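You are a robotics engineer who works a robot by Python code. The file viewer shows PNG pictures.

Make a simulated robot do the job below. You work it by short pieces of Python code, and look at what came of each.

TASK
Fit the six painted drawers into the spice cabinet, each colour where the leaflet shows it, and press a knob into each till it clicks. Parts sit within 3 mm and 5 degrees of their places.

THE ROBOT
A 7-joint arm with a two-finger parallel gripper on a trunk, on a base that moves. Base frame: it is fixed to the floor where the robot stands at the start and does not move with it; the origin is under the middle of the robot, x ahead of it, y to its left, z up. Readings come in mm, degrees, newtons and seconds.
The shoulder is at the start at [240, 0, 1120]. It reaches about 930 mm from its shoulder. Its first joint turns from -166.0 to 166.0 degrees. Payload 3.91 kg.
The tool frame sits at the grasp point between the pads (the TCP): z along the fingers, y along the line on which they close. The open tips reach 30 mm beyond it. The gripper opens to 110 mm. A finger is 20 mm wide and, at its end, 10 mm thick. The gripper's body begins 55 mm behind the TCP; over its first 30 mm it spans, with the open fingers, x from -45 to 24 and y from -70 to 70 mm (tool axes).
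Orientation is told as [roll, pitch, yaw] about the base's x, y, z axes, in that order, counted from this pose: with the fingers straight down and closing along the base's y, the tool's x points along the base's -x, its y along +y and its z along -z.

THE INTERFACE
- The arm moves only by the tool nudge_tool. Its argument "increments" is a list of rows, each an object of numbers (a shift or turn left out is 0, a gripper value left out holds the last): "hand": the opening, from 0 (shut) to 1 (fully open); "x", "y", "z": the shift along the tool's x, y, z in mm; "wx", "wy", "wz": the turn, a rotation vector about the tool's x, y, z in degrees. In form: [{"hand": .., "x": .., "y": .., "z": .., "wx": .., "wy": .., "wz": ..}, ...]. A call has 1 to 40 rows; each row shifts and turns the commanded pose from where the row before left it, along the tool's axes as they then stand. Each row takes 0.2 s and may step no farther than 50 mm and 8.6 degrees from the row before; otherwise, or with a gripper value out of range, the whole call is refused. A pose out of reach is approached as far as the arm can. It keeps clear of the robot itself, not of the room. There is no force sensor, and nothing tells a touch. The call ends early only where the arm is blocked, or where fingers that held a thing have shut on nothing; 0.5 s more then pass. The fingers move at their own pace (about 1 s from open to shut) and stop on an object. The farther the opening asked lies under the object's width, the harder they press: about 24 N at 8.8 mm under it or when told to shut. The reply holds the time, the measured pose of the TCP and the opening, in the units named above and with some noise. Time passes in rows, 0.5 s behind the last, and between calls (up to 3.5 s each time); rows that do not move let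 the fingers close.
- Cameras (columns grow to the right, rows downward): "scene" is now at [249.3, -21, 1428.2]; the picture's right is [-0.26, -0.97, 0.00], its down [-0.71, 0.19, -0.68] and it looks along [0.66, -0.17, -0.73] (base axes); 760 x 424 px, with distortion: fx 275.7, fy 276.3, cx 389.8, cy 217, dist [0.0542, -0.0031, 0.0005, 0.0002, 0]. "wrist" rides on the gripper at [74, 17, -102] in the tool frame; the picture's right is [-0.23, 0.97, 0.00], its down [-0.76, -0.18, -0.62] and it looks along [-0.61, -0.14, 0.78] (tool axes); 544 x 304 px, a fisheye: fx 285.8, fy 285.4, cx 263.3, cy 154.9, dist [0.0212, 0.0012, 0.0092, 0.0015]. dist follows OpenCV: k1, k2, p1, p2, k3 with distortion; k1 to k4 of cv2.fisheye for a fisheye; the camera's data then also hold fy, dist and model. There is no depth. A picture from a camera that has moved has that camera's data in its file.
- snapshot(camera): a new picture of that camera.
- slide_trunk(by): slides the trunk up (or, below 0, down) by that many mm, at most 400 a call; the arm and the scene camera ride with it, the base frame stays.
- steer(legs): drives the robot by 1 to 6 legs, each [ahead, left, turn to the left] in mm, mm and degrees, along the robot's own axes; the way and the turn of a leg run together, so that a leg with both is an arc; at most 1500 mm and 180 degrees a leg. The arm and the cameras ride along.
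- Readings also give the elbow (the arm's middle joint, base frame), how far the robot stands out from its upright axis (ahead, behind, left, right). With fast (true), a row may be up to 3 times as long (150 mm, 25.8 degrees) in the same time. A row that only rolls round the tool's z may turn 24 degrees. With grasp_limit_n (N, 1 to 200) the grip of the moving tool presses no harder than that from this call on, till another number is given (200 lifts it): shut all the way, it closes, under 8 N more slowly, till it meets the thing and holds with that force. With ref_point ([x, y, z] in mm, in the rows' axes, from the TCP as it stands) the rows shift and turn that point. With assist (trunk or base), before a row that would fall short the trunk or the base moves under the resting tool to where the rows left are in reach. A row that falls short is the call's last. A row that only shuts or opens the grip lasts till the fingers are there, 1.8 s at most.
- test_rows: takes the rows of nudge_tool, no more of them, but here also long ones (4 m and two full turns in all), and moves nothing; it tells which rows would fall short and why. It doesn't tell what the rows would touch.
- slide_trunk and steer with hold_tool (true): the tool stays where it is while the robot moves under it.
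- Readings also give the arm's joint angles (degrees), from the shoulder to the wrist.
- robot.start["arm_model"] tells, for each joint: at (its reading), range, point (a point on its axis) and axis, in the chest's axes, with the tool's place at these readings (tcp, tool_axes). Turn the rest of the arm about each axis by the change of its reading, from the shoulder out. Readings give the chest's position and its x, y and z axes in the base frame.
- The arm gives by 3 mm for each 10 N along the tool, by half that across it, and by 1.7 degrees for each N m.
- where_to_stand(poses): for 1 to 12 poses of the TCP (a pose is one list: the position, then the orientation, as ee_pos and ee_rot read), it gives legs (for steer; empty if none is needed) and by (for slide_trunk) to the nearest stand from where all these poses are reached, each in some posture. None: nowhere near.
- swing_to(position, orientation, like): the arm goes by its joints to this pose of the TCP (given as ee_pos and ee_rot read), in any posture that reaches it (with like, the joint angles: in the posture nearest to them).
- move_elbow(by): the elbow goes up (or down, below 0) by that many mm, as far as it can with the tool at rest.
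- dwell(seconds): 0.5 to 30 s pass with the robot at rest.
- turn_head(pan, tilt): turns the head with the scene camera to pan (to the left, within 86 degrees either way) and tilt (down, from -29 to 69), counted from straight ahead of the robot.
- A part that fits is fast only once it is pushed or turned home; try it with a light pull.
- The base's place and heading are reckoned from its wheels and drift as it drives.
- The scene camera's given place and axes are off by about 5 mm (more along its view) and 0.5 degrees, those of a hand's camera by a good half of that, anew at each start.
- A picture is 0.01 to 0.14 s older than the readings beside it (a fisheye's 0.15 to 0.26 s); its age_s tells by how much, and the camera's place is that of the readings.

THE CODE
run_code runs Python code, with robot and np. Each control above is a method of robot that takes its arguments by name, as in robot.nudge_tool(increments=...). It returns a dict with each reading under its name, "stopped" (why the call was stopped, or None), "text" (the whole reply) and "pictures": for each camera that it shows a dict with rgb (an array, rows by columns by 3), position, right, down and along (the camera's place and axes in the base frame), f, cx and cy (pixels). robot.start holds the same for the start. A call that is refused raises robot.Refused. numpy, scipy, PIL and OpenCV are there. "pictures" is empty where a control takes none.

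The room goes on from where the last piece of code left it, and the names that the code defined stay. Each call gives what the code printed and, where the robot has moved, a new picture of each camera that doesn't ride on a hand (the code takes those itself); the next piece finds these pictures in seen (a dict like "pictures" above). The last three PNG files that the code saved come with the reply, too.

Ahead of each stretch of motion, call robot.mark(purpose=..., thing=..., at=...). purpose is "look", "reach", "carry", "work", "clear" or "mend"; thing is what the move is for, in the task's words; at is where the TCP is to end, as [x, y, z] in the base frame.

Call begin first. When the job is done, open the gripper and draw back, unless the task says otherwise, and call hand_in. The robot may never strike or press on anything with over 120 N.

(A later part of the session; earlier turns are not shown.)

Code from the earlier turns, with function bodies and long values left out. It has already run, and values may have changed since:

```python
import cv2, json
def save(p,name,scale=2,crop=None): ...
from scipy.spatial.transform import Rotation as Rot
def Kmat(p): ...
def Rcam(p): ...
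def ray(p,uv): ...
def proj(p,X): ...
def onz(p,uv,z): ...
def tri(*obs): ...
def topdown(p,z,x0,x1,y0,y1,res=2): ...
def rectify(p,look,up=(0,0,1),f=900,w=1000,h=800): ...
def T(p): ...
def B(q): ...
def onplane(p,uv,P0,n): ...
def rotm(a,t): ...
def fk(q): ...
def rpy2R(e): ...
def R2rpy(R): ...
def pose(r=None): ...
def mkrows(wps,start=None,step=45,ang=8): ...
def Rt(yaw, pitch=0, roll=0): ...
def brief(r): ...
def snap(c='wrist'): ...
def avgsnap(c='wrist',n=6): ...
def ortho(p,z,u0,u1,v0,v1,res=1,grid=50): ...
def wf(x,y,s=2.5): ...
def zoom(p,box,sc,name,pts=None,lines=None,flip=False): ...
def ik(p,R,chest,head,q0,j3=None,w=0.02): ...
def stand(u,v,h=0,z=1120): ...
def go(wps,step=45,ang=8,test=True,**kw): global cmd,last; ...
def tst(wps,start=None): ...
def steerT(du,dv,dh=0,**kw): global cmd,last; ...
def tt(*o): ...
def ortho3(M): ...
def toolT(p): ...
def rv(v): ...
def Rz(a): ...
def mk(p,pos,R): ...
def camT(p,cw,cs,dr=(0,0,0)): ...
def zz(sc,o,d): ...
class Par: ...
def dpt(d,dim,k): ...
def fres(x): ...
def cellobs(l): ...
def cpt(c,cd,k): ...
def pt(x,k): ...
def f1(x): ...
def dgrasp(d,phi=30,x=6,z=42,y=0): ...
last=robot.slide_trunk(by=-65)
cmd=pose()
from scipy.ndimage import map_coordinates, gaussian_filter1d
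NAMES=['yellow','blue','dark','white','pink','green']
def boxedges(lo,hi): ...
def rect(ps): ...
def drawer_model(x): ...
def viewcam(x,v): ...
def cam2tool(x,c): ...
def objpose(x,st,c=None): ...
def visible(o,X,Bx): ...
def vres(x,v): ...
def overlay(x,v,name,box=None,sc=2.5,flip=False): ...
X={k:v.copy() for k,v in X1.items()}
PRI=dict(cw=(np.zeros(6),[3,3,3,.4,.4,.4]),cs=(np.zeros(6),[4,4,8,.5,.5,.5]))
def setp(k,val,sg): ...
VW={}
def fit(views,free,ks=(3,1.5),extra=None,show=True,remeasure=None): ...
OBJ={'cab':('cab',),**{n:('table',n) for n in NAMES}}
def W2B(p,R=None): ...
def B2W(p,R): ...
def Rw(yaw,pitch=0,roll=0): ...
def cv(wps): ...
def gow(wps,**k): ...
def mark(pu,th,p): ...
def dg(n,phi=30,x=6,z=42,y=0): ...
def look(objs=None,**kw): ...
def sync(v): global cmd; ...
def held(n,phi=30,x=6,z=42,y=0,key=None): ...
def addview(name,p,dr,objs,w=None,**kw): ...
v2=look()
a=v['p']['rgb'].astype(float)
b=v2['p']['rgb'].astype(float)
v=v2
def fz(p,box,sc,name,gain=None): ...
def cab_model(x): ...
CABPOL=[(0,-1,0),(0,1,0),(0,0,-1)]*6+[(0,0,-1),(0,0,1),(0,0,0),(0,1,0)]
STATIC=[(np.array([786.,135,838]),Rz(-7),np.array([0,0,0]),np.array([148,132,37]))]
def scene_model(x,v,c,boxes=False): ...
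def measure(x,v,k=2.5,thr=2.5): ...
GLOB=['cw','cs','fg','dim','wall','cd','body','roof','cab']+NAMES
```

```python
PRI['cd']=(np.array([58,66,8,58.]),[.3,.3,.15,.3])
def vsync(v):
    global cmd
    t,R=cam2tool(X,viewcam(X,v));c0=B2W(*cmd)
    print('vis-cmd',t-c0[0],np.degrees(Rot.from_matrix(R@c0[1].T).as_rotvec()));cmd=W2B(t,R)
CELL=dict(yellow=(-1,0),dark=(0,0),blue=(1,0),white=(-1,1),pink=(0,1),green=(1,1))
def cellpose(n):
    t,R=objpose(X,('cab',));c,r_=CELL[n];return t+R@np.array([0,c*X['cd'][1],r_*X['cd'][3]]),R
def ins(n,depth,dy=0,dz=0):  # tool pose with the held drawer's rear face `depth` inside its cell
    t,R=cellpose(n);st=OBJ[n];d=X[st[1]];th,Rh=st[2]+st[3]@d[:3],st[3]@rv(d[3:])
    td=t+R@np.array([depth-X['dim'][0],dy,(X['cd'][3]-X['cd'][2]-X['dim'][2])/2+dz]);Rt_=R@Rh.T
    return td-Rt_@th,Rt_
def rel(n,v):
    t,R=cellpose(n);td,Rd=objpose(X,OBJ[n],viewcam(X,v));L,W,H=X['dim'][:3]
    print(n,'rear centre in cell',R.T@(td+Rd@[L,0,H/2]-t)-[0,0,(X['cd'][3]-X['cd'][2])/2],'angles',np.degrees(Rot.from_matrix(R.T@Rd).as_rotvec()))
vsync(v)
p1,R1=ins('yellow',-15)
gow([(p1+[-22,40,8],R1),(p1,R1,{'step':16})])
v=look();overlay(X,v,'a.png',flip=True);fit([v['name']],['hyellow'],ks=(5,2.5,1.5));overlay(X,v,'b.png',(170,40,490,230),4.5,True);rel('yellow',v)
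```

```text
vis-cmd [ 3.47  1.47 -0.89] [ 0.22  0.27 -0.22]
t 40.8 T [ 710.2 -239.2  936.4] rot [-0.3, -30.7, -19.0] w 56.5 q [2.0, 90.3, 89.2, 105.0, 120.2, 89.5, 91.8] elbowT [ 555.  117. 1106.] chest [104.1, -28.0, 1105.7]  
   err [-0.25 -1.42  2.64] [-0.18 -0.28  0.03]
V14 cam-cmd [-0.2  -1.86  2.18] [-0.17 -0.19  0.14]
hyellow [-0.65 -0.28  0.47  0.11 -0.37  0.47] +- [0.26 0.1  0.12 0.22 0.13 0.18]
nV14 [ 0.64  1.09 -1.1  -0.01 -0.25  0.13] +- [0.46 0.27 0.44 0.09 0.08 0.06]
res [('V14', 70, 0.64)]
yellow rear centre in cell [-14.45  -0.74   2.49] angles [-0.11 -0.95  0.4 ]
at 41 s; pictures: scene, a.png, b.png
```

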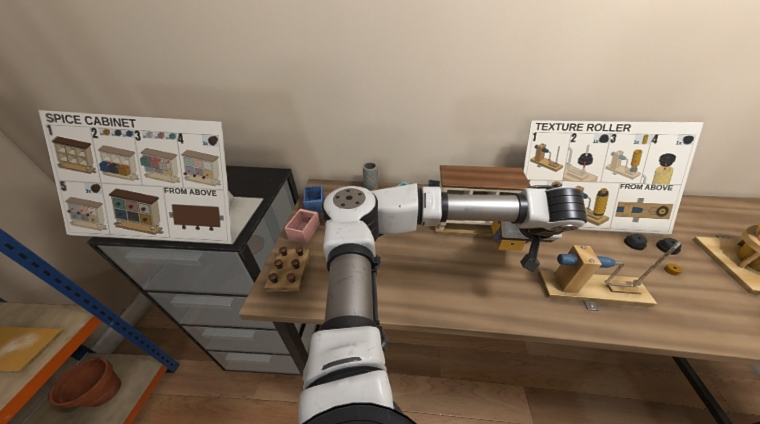

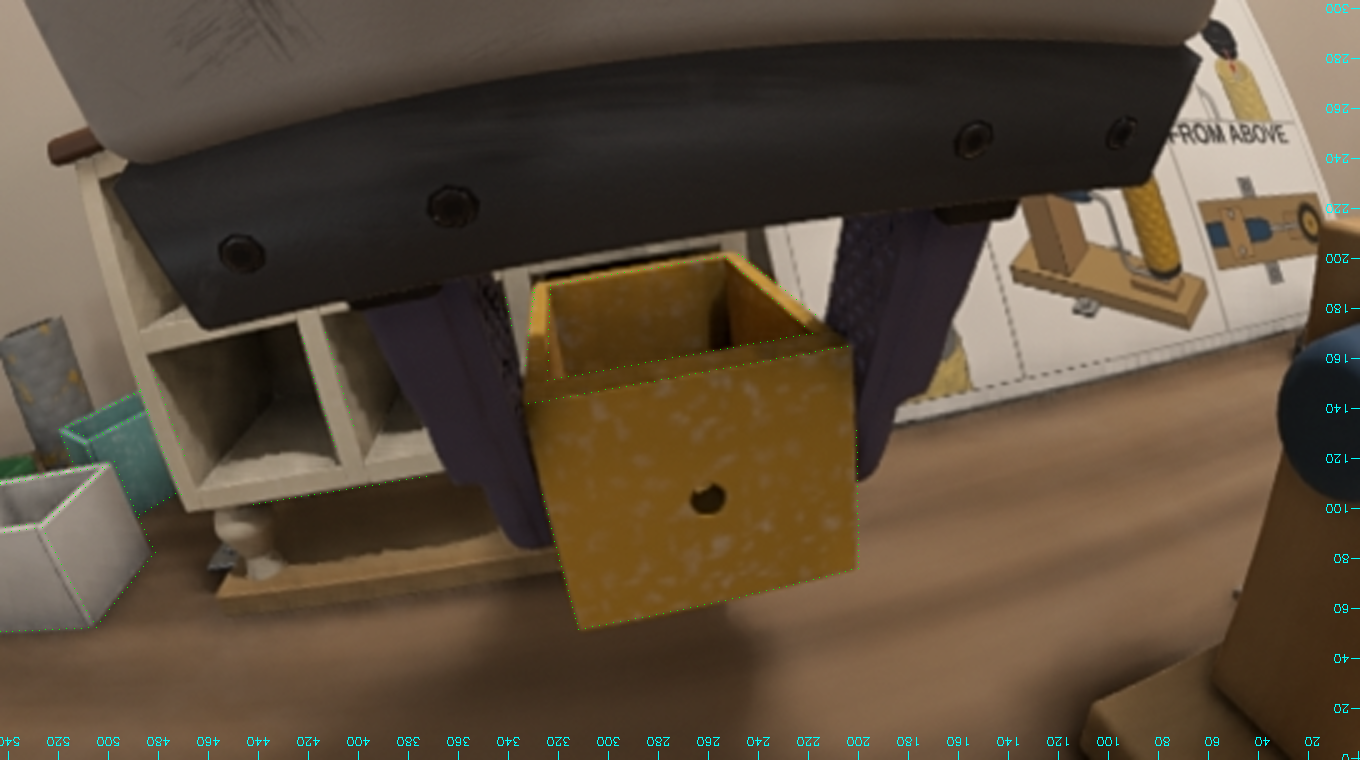

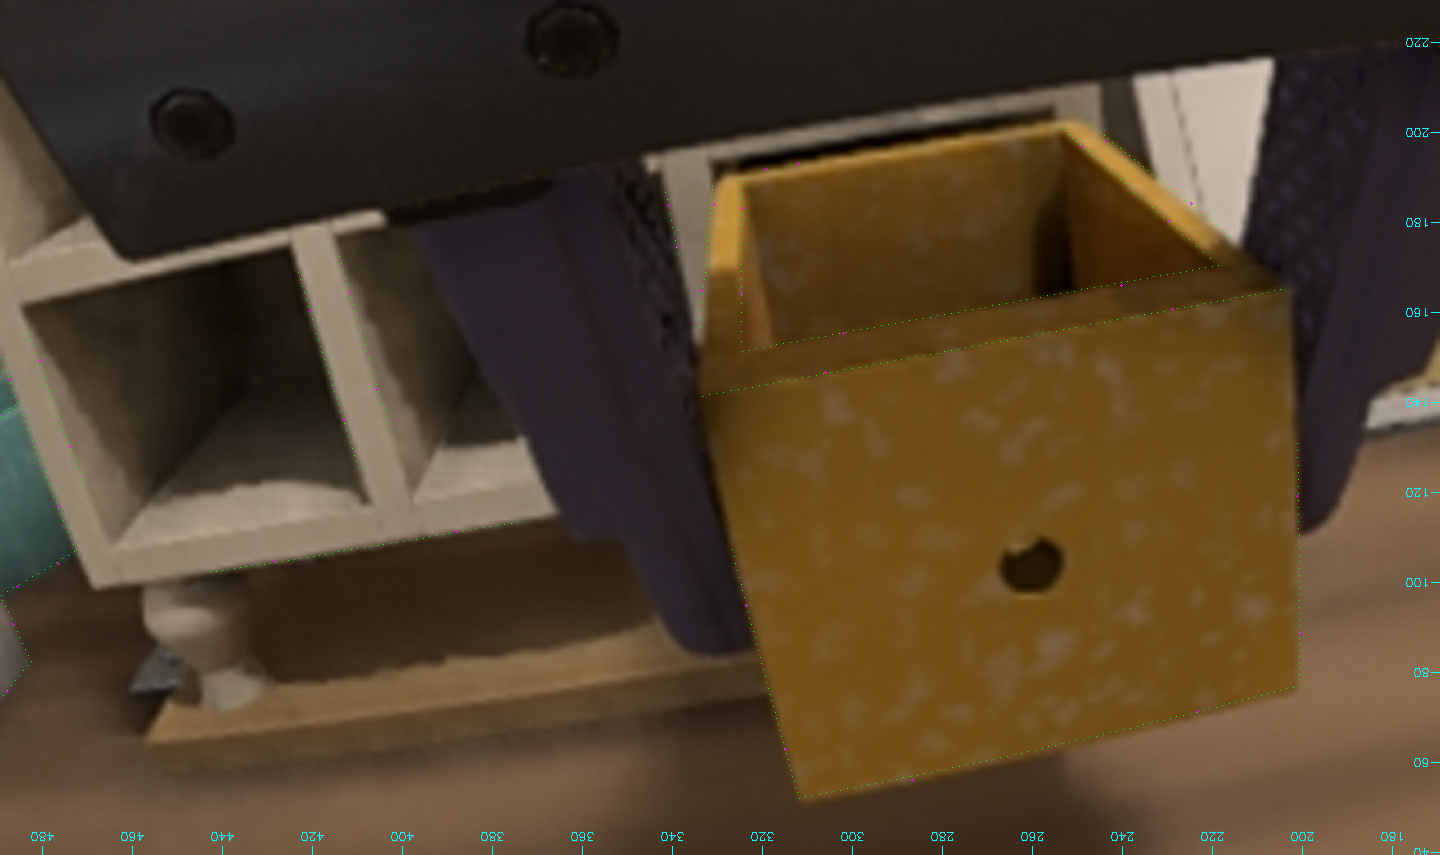

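```python
BM=np.zeros((304,544),np.uint8)
cv2.fillPoly(BM,[np.array([(55,303),(62,280),(86,229),(150,223),(200,217),(250,210),(300,202.5),(350,194),(400,185),(461,171),(499,227),(492,238),(512,255),(535,303)]).round().astype(np.int32)],1)
BM=cv2.dilate(BM,np.ones((5,5),np.uint8))
def wmask(x,y): return BM[np.clip(np.round(y).astype(int),0,303),np.clip(np.round(x).astype(int),0,543)]==0
def scene_model(x,v,c,boxes=False):
    E=[];Bx=list(STATIC);dm=drawer_model(x);PL=[]
    for st in v['objs']:
        e,b=cab_model(x) if st[0]=='cab' else dm
        t,R=objpose(x,st,c);E.append(e@R.T+t)
        if boxes: Bx+=[(t,R,lo,hi) for lo,hi in b];PL+=CABPOL if st[0]=='cab' else [(0,0,0)]*len(e)
    E=np.concatenate(E)
    if not boxes: return E
    v['pol']=np.array(PL,float)
    if v['p']['model']=='fisheye':
        t,R=cam2tool(x,c);w=v['w']/2;v.setdefault('mask',wmask)
        for lo,hi in [((-11,w-.5,-55),(11,w+11,31)),((-11,-w-11,-55),(11,-w+.5,31)),((-11,w,-55),(11,w+17,8)),((-11,-w-17,-55),(11,-w,8)),((-14,w-2,-60),(14,w+19,-39)),((-14,-w-19,-60),(14,-w+2,-39))]: Bx.append((t,R,np.array(lo),np.array(hi)))
    return E,Bx
fit(list(VW),GLOB+['dr','dr2','hyellow'],ks=(2,1.5),extra=fres,remeasure=['V11','V13','V14'],show=['cw','dim','wall','cd','cab','dr2','hyellow','nV13','nV14']);overlay(X,v,'b.png',(190,130,360,220),8,True);rel('yellow',v)
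print(np.c_[v['M'][:,0],vres(X,v)*v['M'][:,6]].reshape(-1,4)[:,[0,1,3]].T)
```

```text
cw [ 0.44 -3.37  2.86 -0.09  0.02 -0.04] +- [0.39 0.28 0.88 0.07 0.08 0.1 ]
dim [ 85.53  56.66  48.09 839.52] +- [0.17 0.12 0.13 0.93]
wall [4.28 9.19] +- [0.05 0.1 ]
cd [57.88 65.89  8.   57.99] +- [0.14 0.14 0.15 0.15]
cab [ 801.89 -175.72    0.15  891.32] +- [0.77 0.71 0.15 0.91]
dr2 [-1.27 -4.06 -0.25] +- [1.07 0.92 0.12]
hyellow [-1.13 -0.31  0.35 -0.02  0.17  0.08] +- [0.64 0.16 0.71 0.17 0.11 0.16]
nV13 [-1.9   0.34 -1.04 -0.   -0.14  0.16] +- [0.58 0.63 0.6  0.1  0.09 0.07]
nV14 [ 0.6   0.38 -1.23 -0.03 -0.17  0.07] +- [0.76 0.72 0.58 0.1  0.11 0.08]
res [('W1', 118, 0.31), ('W2', 54, 0.38), ('W3', 58, 0.35), ('S5', 110, 0.34), ('S6', 196, 0.4), ('S9', 178, 0.32), ('W7', 160, 0.4), ('V11', 68, 0.5), ('V13', 82, 0.35), ('V14', 82, 0.41)]
yellow rear centre in cell [-14.13  -1.46   1.4 ] angles [-0.26 -0.44  0.24]
[[  0.     1.     2.     3.     4.     6.     8.     9.    11.    18.    21.    23.    25.    26.    27.    29.    30.    31.    34.    35.    36.
   37.    70.    71.    73.    76.    77.    80.    81.    83.    84.    85.   103.   104.   105.   109.   112.   113.   115.   116.   117.  ]
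 [ -0.11   0.04   0.06   0.07  -0.16   0.72  -0.01  -0.03   0.03  -0.07   0.03  -0.31   0.13  -0.57  -0.12  -0.02  -0.38  -0.07   0.49   0.13   1.61
   -0.01  -0.15  -0.44  -0.09  -0.     0.88   0.47   0.12   1.26   0.63   0.12  -0.02   0.53  -0.51  -0.34  -0.59  -0.83   0.07   0.36   0.62]
 [ -0.3   -0.02  -0.     0.01  -0.02   0.32   0.06  -0.09   0.03  -0.    -0.15   0.44  -0.03   0.32  -0.06  -0.09   0.41  -0.01  -0.06   0.66   1.42
    0.03   0.02  -0.5   -0.04   0.06   0.47   0.41   0.06   1.32   1.03   0.04   0.04   0.29  -0.57  -0.16  -0.94  -0.38   0.36   0.36   0.56]]
at 41 s; pictures: b.png
```

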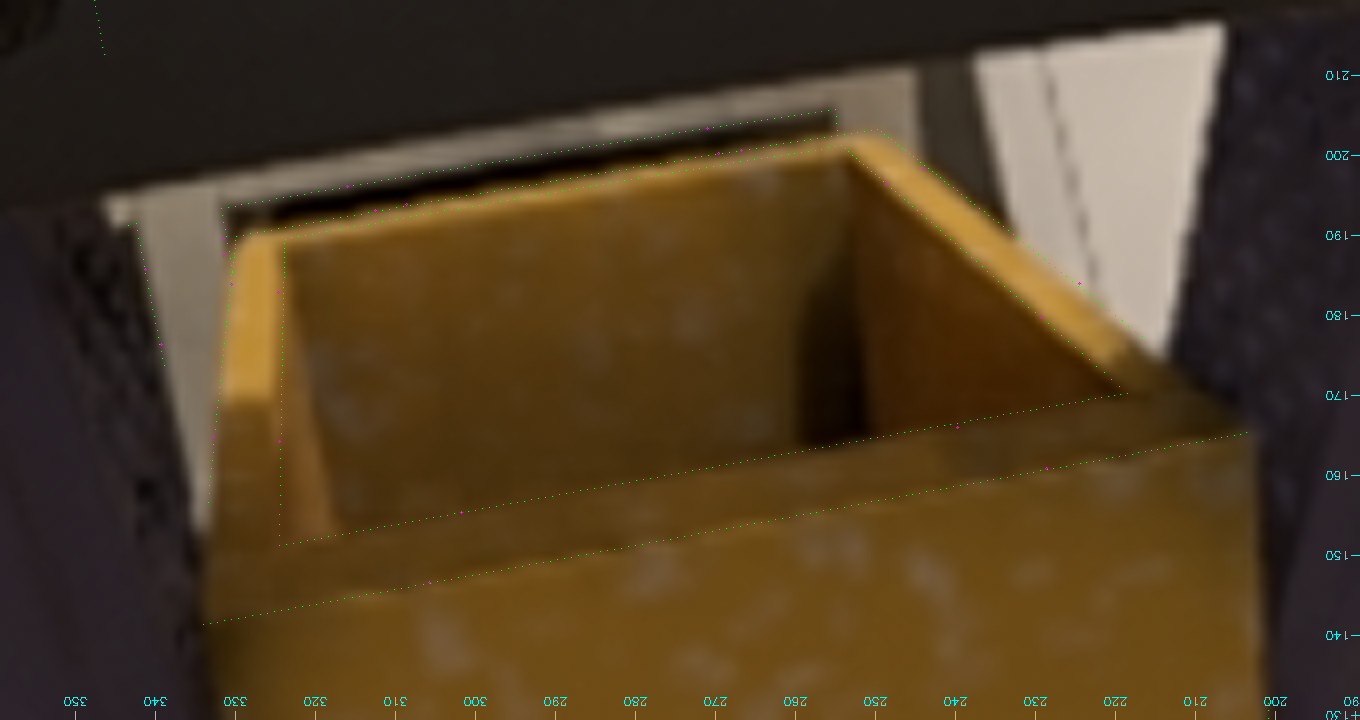

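```python
vsync(v)
p1,R1=ins('yellow',-3)
gow([(p1,R1,{'step':6})])
v=look(['cab','yellow']);fit([v['name']],[],ks=(4,2,1.5));overlay(X,v,'b.png',(190,130,360,220),8,True);rel('yellow',v)
```

```text
vis-cmd [ 0.36 -1.87  0.98] [-0.17 -0.2  -0.05]
t 41.7 T [ 721.4 -236.9  935.9] rot [-0.3, -30.2, -18.9] w 56.5 q [2.0, 90.3, 89.1, 103.0, 119.5, 88.6, 93.6] elbowT [ 555.  117. 1106.] chest [104.1, -28.1, 1105.7]  
   err [-0.66  0.89  1.96] [-0.27 -0.03  0.42]
V15 cam-cmd [-1.18 -0.12  1.37] [-0.27  0.08  0.44]
nV15 [ 0.88  0.22 -0.76 -0.04 -0.01  0.17] +- [0.41 0.44 0.45 0.12 0.13 0.06]
res [('V15', 44, 0.42)]
yellow rear centre in cell [-3.27  0.52  0.68] angles [-0.12  0.02  0.36]
at 42 s; pictures: scene, b.png
```

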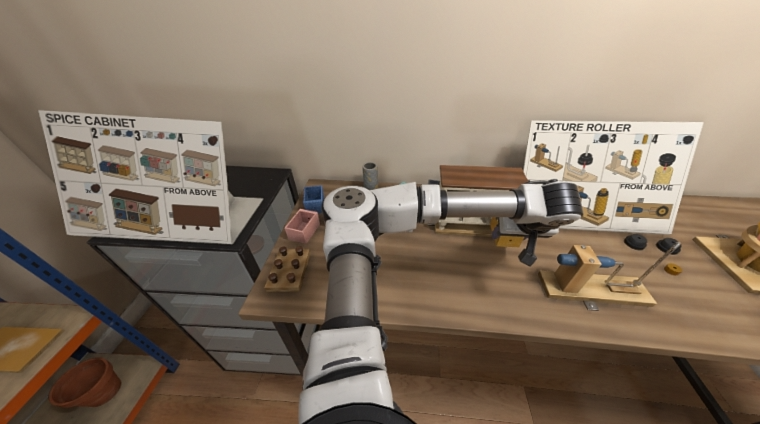

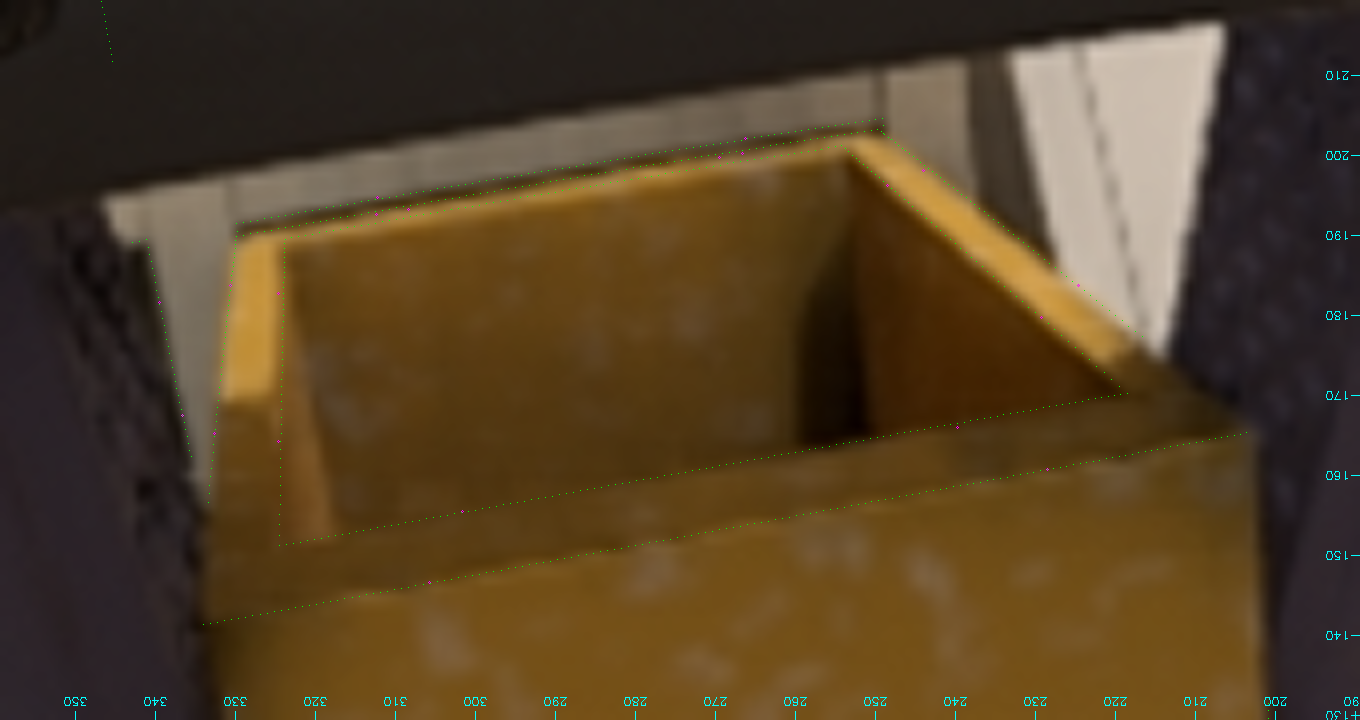

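```python
vsync(v)
gow([(*ins('yellow',-2),),(*ins('yellow',7),{'step':3})])
v=look(['cab','yellow']);fit([v['name']],[],ks=(4,2,1.5));overlay(X,v,'b.png',(190,40,460,220),5,True);rel('yellow',v)
```

```text
vis-cmd [-0.27  0.07  0.7 ] [-0.12  0.02  0.36]
t 43.0 T [ 732.3 -238.1  936.3] rot [0.1, -30.0, -19.4] w 56.5 q [2.4, 90.4, 89.3, 100.8, 119.4, 87.6, 95.5] elbowT [ 552.  117. 1109.] chest [104.1, -28.1, 1105.7]  
   err [ 0.19 -0.38  2.36] [0.07 0.18 0.12]
V16 cam-cmd [0.59 0.48 0.16] [0.03 0.14 0.08]
nV16 [-0.51 -0.53 -0.36 -0.01 -0.02  0.04] +- [0.42 0.44 0.41 0.12 0.13 0.06]
res [('V16', 38, 0.43)]
yellow rear centre in cell [ 7.04 -0.02 -0.37] angles [0.05 0.13 0.05]
at 43 s; pictures: scene, b.png
```

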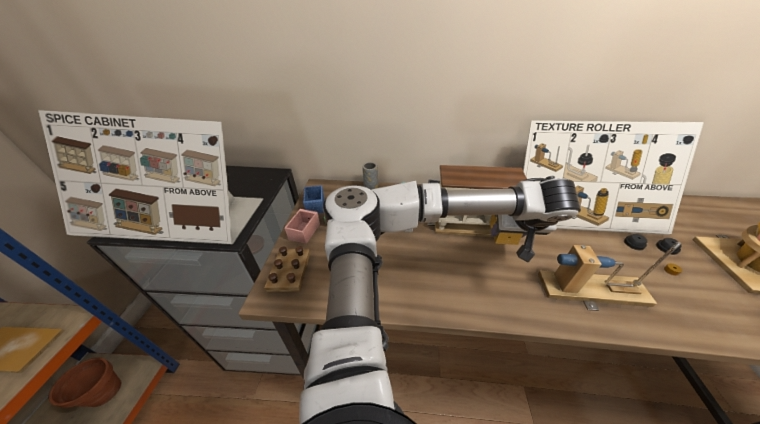

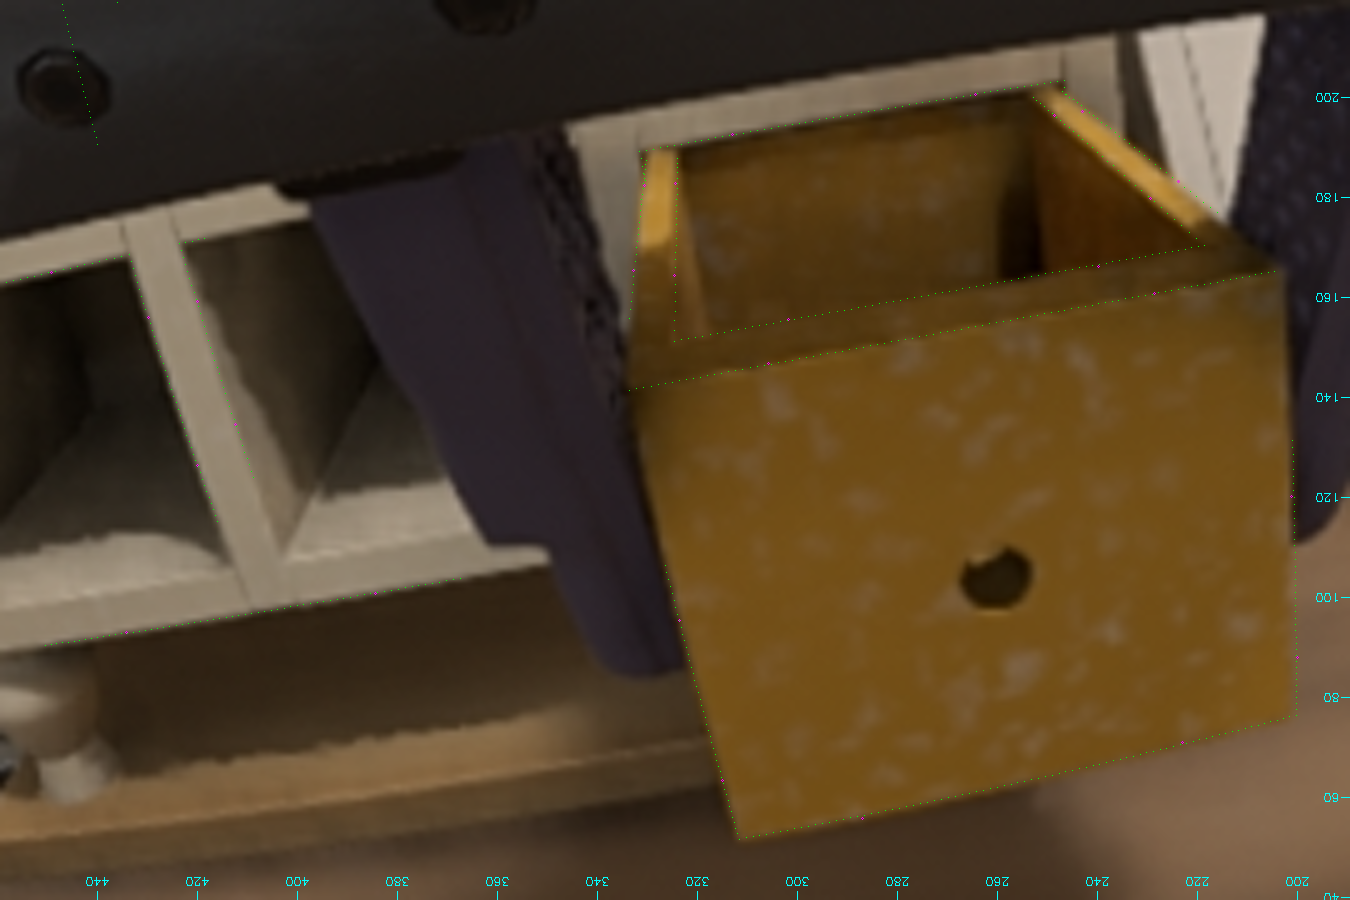

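```python
p1,R1=ins('yellow',52,dz=-.3)
gow([(p1,R1,{'step':10})])
v=look(['cab','yellow']);fit([v['name']],[],ks=(4,2,1.5));rel('yellow',v)
def tipat(n,depth,phi=30,h=22):
    t,R=cellpose(n);Rt_=R@Rw(0,phi);return t+R@np.array([depth,0,h])-Rt_@np.array([-9.1,0,29.3]),Rt_
def incell(n,front):
    setp('c'+n,[front,0,0,0,0,0],[4,.7,.4,.3,.7,.7]);OBJ[n]=('cell','c'+n,*CELL[n])
p2,R2=tipat('yellow',-40)
mark('work','yellow drawer',tipat('yellow',0)[0])
gow([(p1,R1,{'hand':68}),(p2,R2,{'step':20}),(p2,R2,{'hand':26})])
incell('yellow',-33.5);v=look(['cab','yellow']);fit([v['name']],['cyellow'],ks=(5,2,1.5));overlay(X,v,'b.png',flip=True);del VW[v['name']]
```

```text
t 44.4 T [ 778.1 -237.4  935.4] rot [-0.1, -30.1, -19.5] w 56.5 q [4.3, 90.6, 89.6, 91.9, 118.8, 83.9, 101.5] elbowT [ 558.  104. 1110.] chest [104.1, -28.0, 1105.7]  
   err [1.04 0.08 1.76] [-0.1   0.07 -0.08]
V17 cam-cmd [ 0.8  -0.14  2.03] [0.08 0.15 0.11]
nV17 [-0.57  0.45 -2.08  0.07 -0.14 -0.09] +- [0.33 0.3  0.31 0.12 0.11 0.05]
res [('V17', 38, 0.3)]
yellow rear centre in cell [52.04  0.06 -0.88] angles [-0.03  0.25  0.03]
t 46.8 T [ 742.7 -236.7  934.8] rot [0.0, -29.9, -19.3] w 25.8 q [2.6, 89.9, 89.0, 99.0, 119.5, 87.2, 96.9] elbowT [ 553.  115. 1105.] chest [104.1, -28.1, 1106.2]  
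   err [1.63 1.26 0.65] [-0.    0.1   0.09]
V18 cam-cmd [ 2.13 -0.74  0.03] [-0.01  0.18  0.15]
cyellow [-32.52  -0.26   0.51  -0.01  -0.06  -0.07] +- [0.58 0.24 0.25 0.26 0.51 0.62]
nV18 [-0.38  1.07 -0.87  0.06  0.04 -0.02] +- [0.39 0.4  0.36 0.11 0.12 0.05]
res [('V18', 30, 0.25)]
at 47 s; pictures: scene, b.png
```

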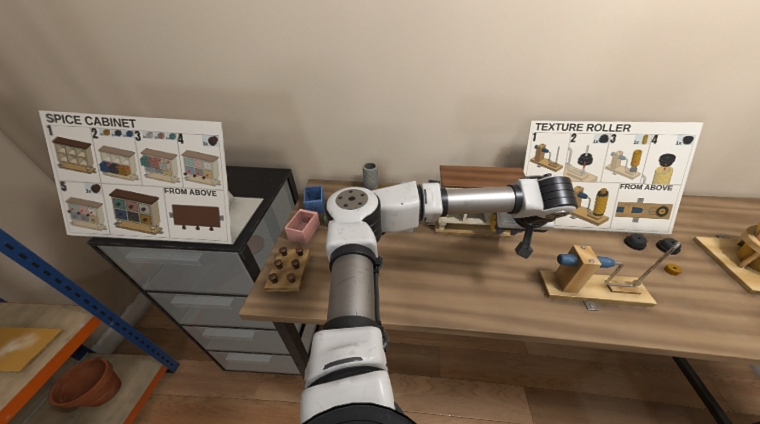

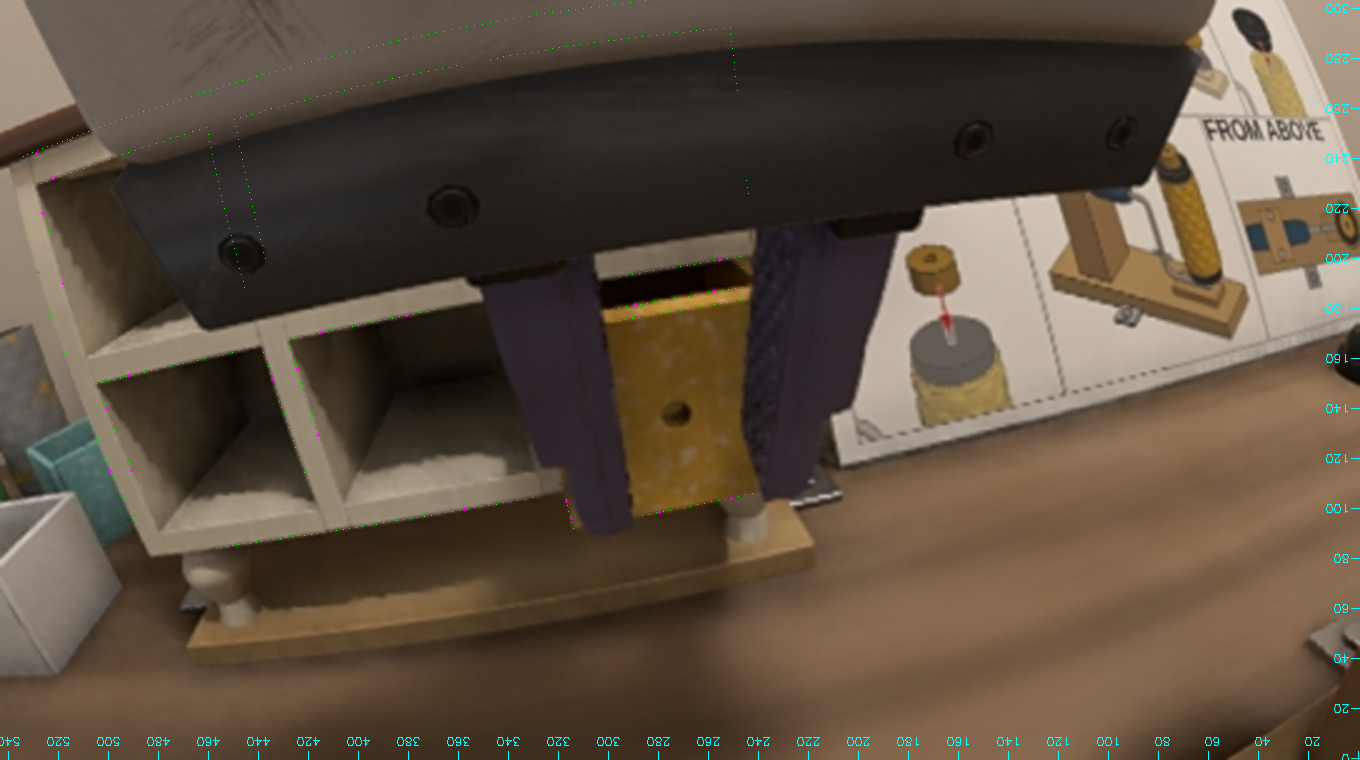

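```python
VW[v['name']]=v;vsync(v)
X['cy0']=X['cyellow'].copy();PRI['cy0']=PRI['cyellow'];v['objs']=[('cab',),('cell','cy0',-1,0)]
gow([(*tipat('yellow',-6),{'step':12}),(*tipat('yellow',1),{'step':3.5})])
incell('yellow',0);v=look(['cab','yellow']);fit([v['name']],['cyellow'],ks=(5,2,1.5));overlay(X,v,'b.png',(200,60,420,220),6,flip=True)
def tipnow(v):
    t,R=cam2tool(X,viewcam(X,v));tc,Rc=objpose(X,('cab',));print('tip',Rc.T@(t+R@[-9.1,0,29.3]-tc),'rot',np.degrees(Rot.from_matrix(R@B2W(*cmd)[1].T).as_rotvec()))
tipnow(v)
```

```text
vis-cmd [ 1.71  0.42 -0.94] [-0.01  0.23  0.2 ]
t 48.3 T [ 779.5 -237.5  937.1] rot [0.1, -30.2, -19.3] w 25.8 q [4.4, 90.3, 89.2, 91.6, 119.1, 84.2, 101.8] elbowT [ 558.  103. 1106.] chest [103.9, -28.0, 1106.2]  
   err [-2.53  0.2   2.95] [ 0.09 -0.2   0.14]
V19 cam-cmd [-2.64 -0.38  2.51] [ 0.01 -0.16  0.05]
cyellow [-0.66  0.74  0.54 -0.05  0.77  0.01] +- [0.55 0.17 0.3  0.27 0.57 0.61]
nV19 [ 0.05 -0.03 -1.84  0.02 -0.12 -0.02] +- [0.28 0.26 0.29 0.11 0.1  0.05]
res [('V19', 28, 0.38)]
tip [ -1.62 -66.58  22.63] rot [-0.04 -0.11 -0.05]
at 48 s; pictures: scene, b.png
```

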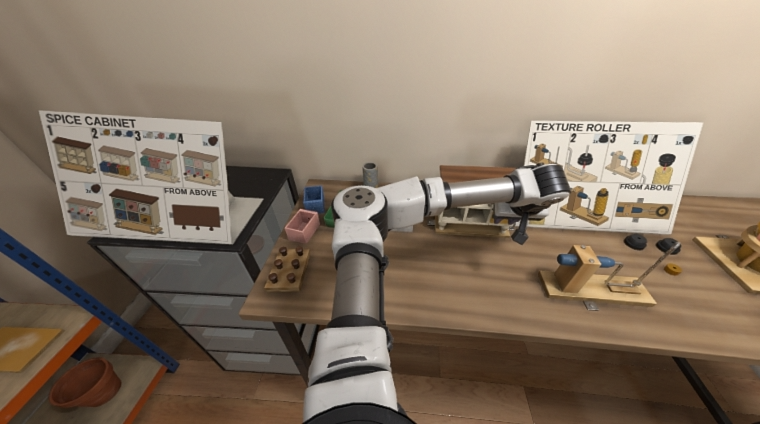

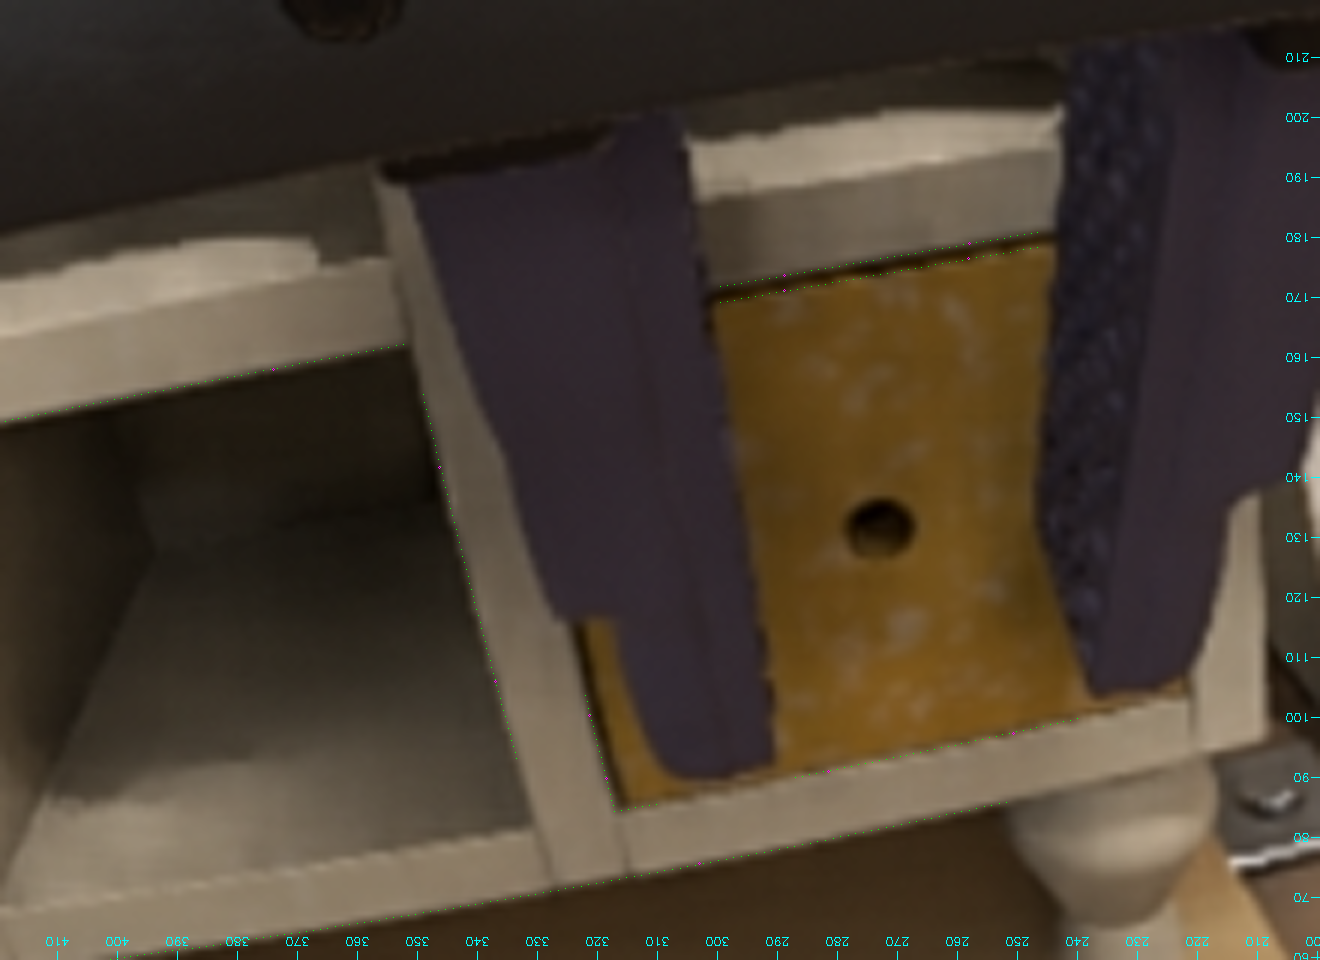

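```python
v['objs']=[('cab',)];v['skip']=[6,7,8];measure(X,v,1.5);del OBJ['yellow']
def tipat(n,depth,phi=30,h=22):
    t,R=cellpose(n);Rt_=R@Rw(0,phi);return t+R@np.array([depth,0,h])-Rt_@np.array([-10,0,30]),Rt_
pg,Rg_=dg('blue');pre=dg('blue',x=-8,z=102)[0]
mark('reach','blue drawer',pg)
gow([([755,-238,940],Rw(0,30),{'step':28}),([725,-190,955],Rw(0,30),{'hand':72}),([725,-20,975],Rw(5,30)),([810,230,965],Rw(13,30)),(pre,Rg_)])
v=look();fit([v['name']],[],ks=(8,4,2,1.5));overlay(X,v,'b.png',flip=True)
```

```text
t 51.8 T [846.6 312.4 945.7] rot [-0.2, -29.6, -3.9] w 72.2 q [-43.6, 87.5, 84.0, 79.3, 109.5, 70.1, 146.3] elbowT [ 392.  347. 1091.] chest [103.2, -27.9, 1104.3]  
   err [-0.24  1.03  4.18] [-0.28  0.34 -0.42]
V20 cam-cmd [ 0.39 -0.62  3.95] [-0.24  0.21 -0.43]
nV20 [-2.54 -3.31  0.79  0.   -0.18 -0.14] +- [0.19 0.26 0.34 0.09 0.06 0.04]
res [('V20', 44, 0.5)]
at 52 s; pictures: scene, b.png
```

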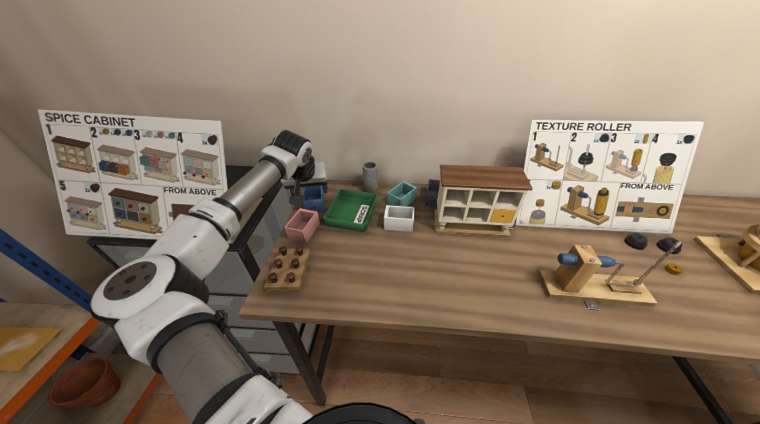

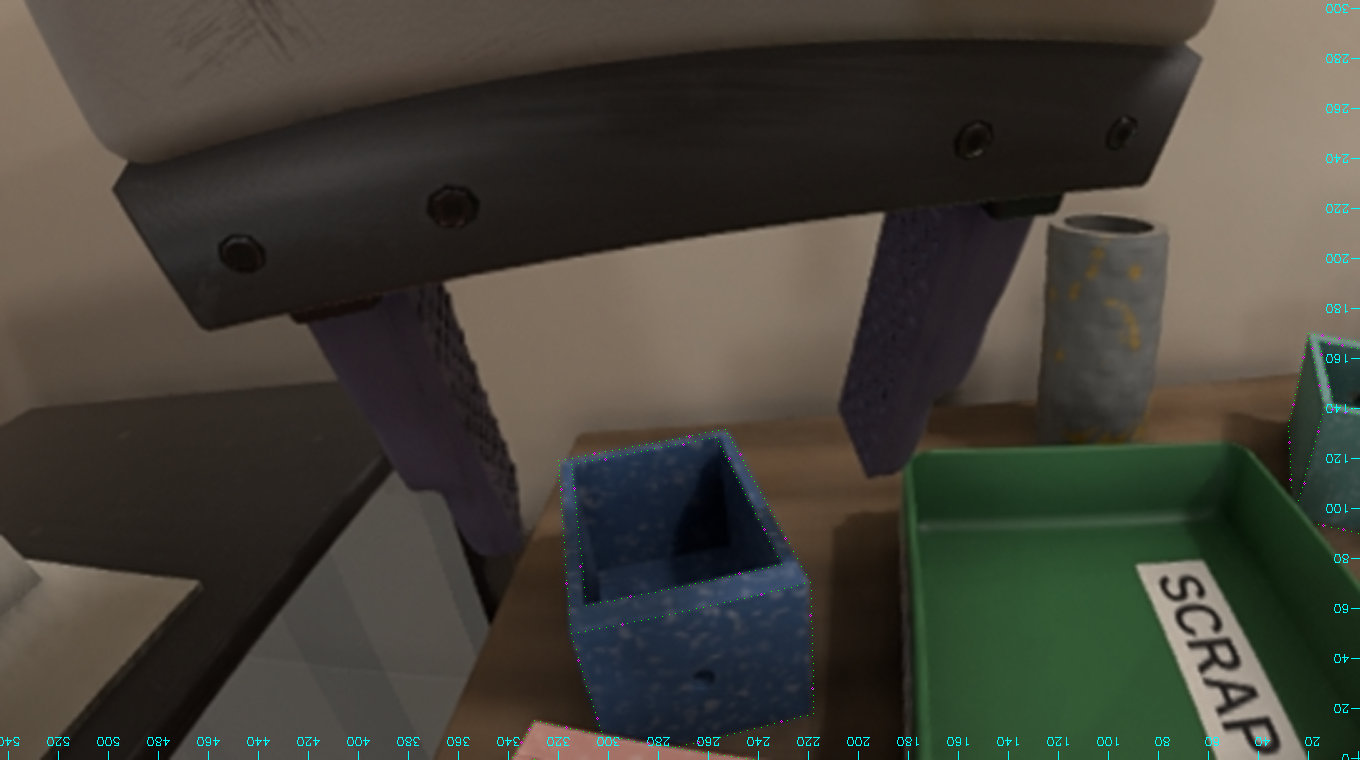

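```python
fit(list(VW),GLOB+['dr','dr2','hyellow','cy0'],ks=(1.5,),extra=fres,remeasure=[v['name']],show=['cw','dim','cd','cab','dr2','blue','n'+v['name']])
vsync(v)
def grip(n,**k):
    pg,R=dg(n,**k)
    gow([(pg+Rz(X[n][2])@np.array([-2,0,24]),R,{'step':22}),(pg,R,{'step':12}),(pg,R),(pg,R,{'hand':0})]);held(n,**k);return pg,R
pg,Rg_=grip('blue')
assert 53<last['grip_width']<59
p1,R1=ins('blue',-12)
mark('carry','blue drawer',ins('blue',52)[0])
gow([(pg+[0,0,50],Rg_,{'step':20}),(pg+[-20,-25,78],Rg_),([705,10,955],Rw(3,30)),(p1+[-5,25,3],R1),(p1,R1,{'step':14})])
v=look();fit([v['name']],['hblue'],ks=(8,4,2,1.5));overlay(X,v,'b.png',flip=True);rel('blue',v)
```

```text
cw [ 0.75 -3.11  2.26 -0.02 -0.   -0.  ] +- [0.36 0.24 0.85 0.06 0.06 0.07]
dim [ 85.69  56.76  48.24 839.81] +- [0.14 0.1  0.1  0.82]
cd [57.95 66.02  8.06 58.14] +- [0.1  0.11 0.14 0.11]
cab [ 802.12 -175.97    0.18  891.98] +- [0.74 0.68 0.14 0.8 ]
blue [856.28 310.36  15.6 ] +- [1.01 0.86 0.19]
dr2 [-1.3  -4.43 -0.26] +- [1.   0.77 0.11]
nV20 [-1.53 -2.23  1.02 -0.01 -0.12 -0.11] +- [0.62 0.62 0.47 0.1  0.09 0.07]
res [('W1', 118, 0.32), ('W2', 54, 0.35), ('W3', 58, 0.39), ('S5', 110, 0.33), ('S6', 196, 0.39), ('S9', 178, 0.35), ('W7', 160, 0.41), ('V11', 68, 0.47), ('V13', 82, 0.44), ('V14', 82, 0.47), ('V15', 44, 0.33), ('V16', 38, 0.31), ('V17', 38, 0.28), ('V18', 30, 0.22), ('V19', 20, 0.33), ('V20', 44, 0.36)]
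vis-cmd [-1.12 -3.12  4.95] [-0.38  0.19 -0.5 ]
t 54.7 T [861.  317.7 879.5] rot [0.3, -30.4, -3.6] w 56.2 q [-41.6, 83.1, 88.2, 74.7, 113.6, 64.0, 146.4] elbowT [ 404.  339. 1064.] chest [103.2, -27.9, 1104.4]  
   err [-0.17  1.04 -2.31] [ 0.36 -0.31  0.5 ]
t 58.4 T [ 715.  -105.7  928.4] rot [0.6, -30.3, -19.2] w 56.2 q [-18.5, 91.0, 90.6, 116.6, 119.5, 84.3, 98.9] elbowT [ 503.  237. 1110.] chest [102.3, -26.7, 1105.9]  
   err [ 3.76  0.54 -6.49] [ 0.52 -0.3   0.46]
V21 cam-cmd [ 4.01 -0.45 -8.22] [ 0.46 -0.38  0.51]
hblue [-2.83 -0.28  2.96 -0.04  0.48  0.26] +- [0.25 0.1  0.12 0.21 0.1  0.16]
nV21 [ 0.71  0.74  0.39 -0.06  0.06  0.12] +- [0.21 0.33 0.33 0.08 0.07 0.04]
res [('V21', 72, 0.92)]
blue rear centre in cell [-9.71  1.34 -4.8 ] angles [0.53 0.01 0.78]
at 58 s; pictures: scene, b.png
```

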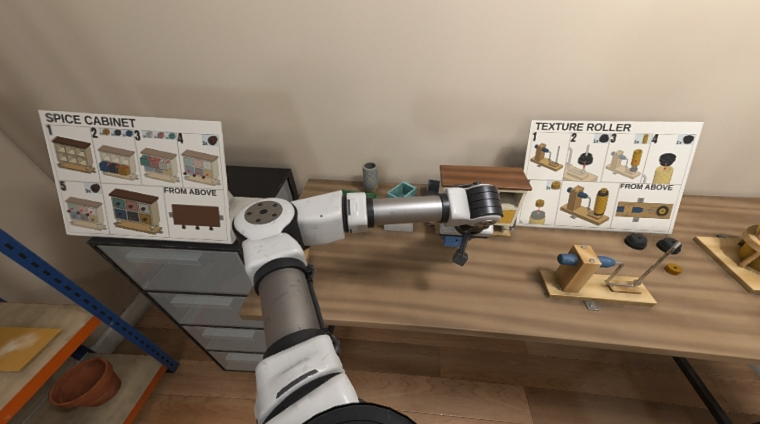

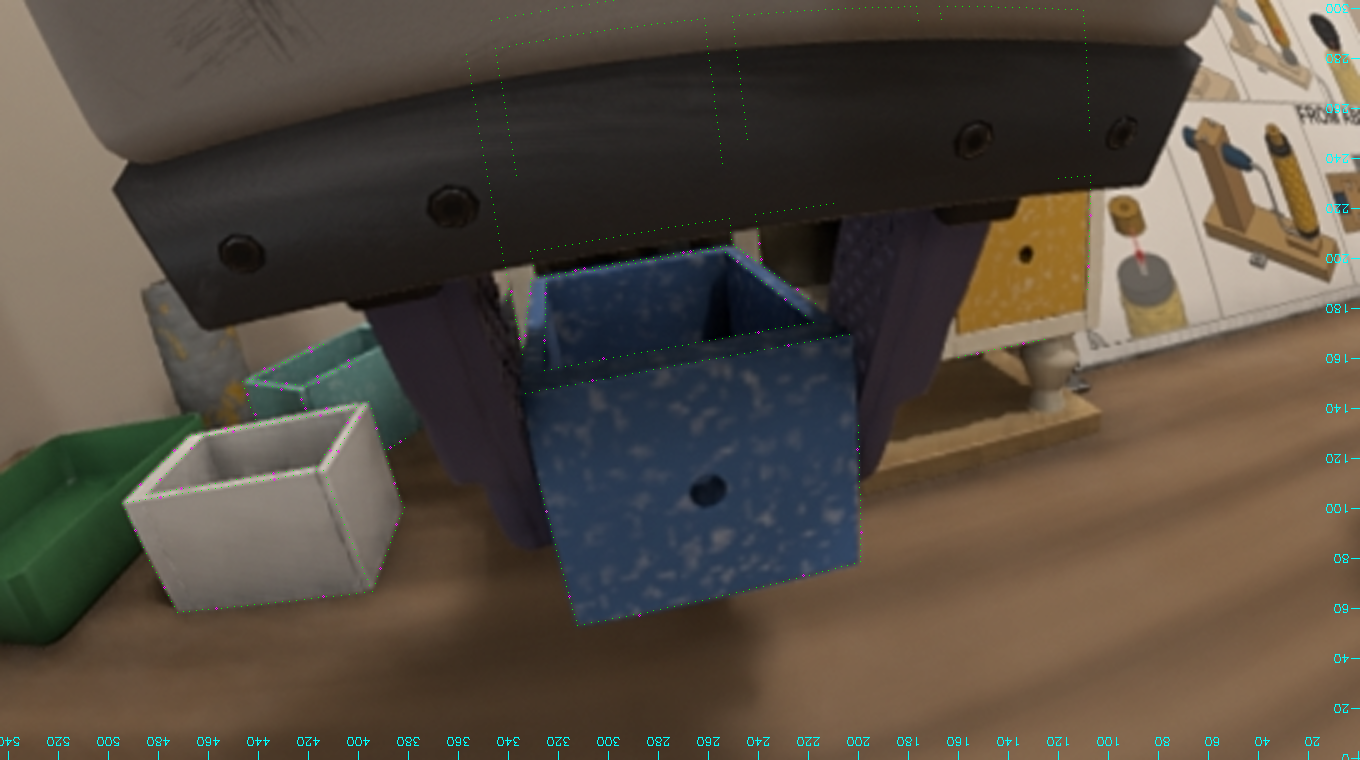

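```python
vsync(v)
gow([(*ins('blue',-4),{'step':4})])
v0=v;v=look();fit([v0['name'],v['name']],['hblue'],ks=(4,2,1.5));overlay(X,v,'b.png',(90,110,360,230),5.5,True);rel('blue',v)
```

```text
vis-cmd [ 4.8   0.39 -7.68] [ 0.58 -0.47  0.51]
t 59.2 T [ 721.1 -105.7  934.1] rot [-0.3, -30.2, -19.5] w 56.2 q [-18.9, 91.0, 89.9, 115.8, 118.7, 83.2, 100.6] elbowT [ 504.  239. 1111.] chest [102.3, -26.8, 1105.9]  
   err [-0.57  0.24  2.09] [-0.3   0.28 -0.03]
V22 cam-cmd [-0.6   0.33 -0.28] [-0.37  0.19 -0.13]
hblue [-2.88 -0.21  2.96  0.09  0.48  0.25] +- [0.17 0.07 0.08 0.15 0.07 0.11]
nV21 [ 0.72  0.74  0.35 -0.07  0.06  0.12] +- [0.21 0.33 0.33 0.08 0.07 0.04]
nV22 [-0.14  0.36 -0.2  -0.03  0.17  0.15] +- [0.21 0.33 0.32 0.07 0.07 0.04]
res [('V21', 72, 0.87), ('V22', 74, 0.86)]
blue rear centre in cell [-4.72  0.96 -0.52] angles [-0.05  0.11 -0.05]
at 59 s; pictures: scene, b.png
```

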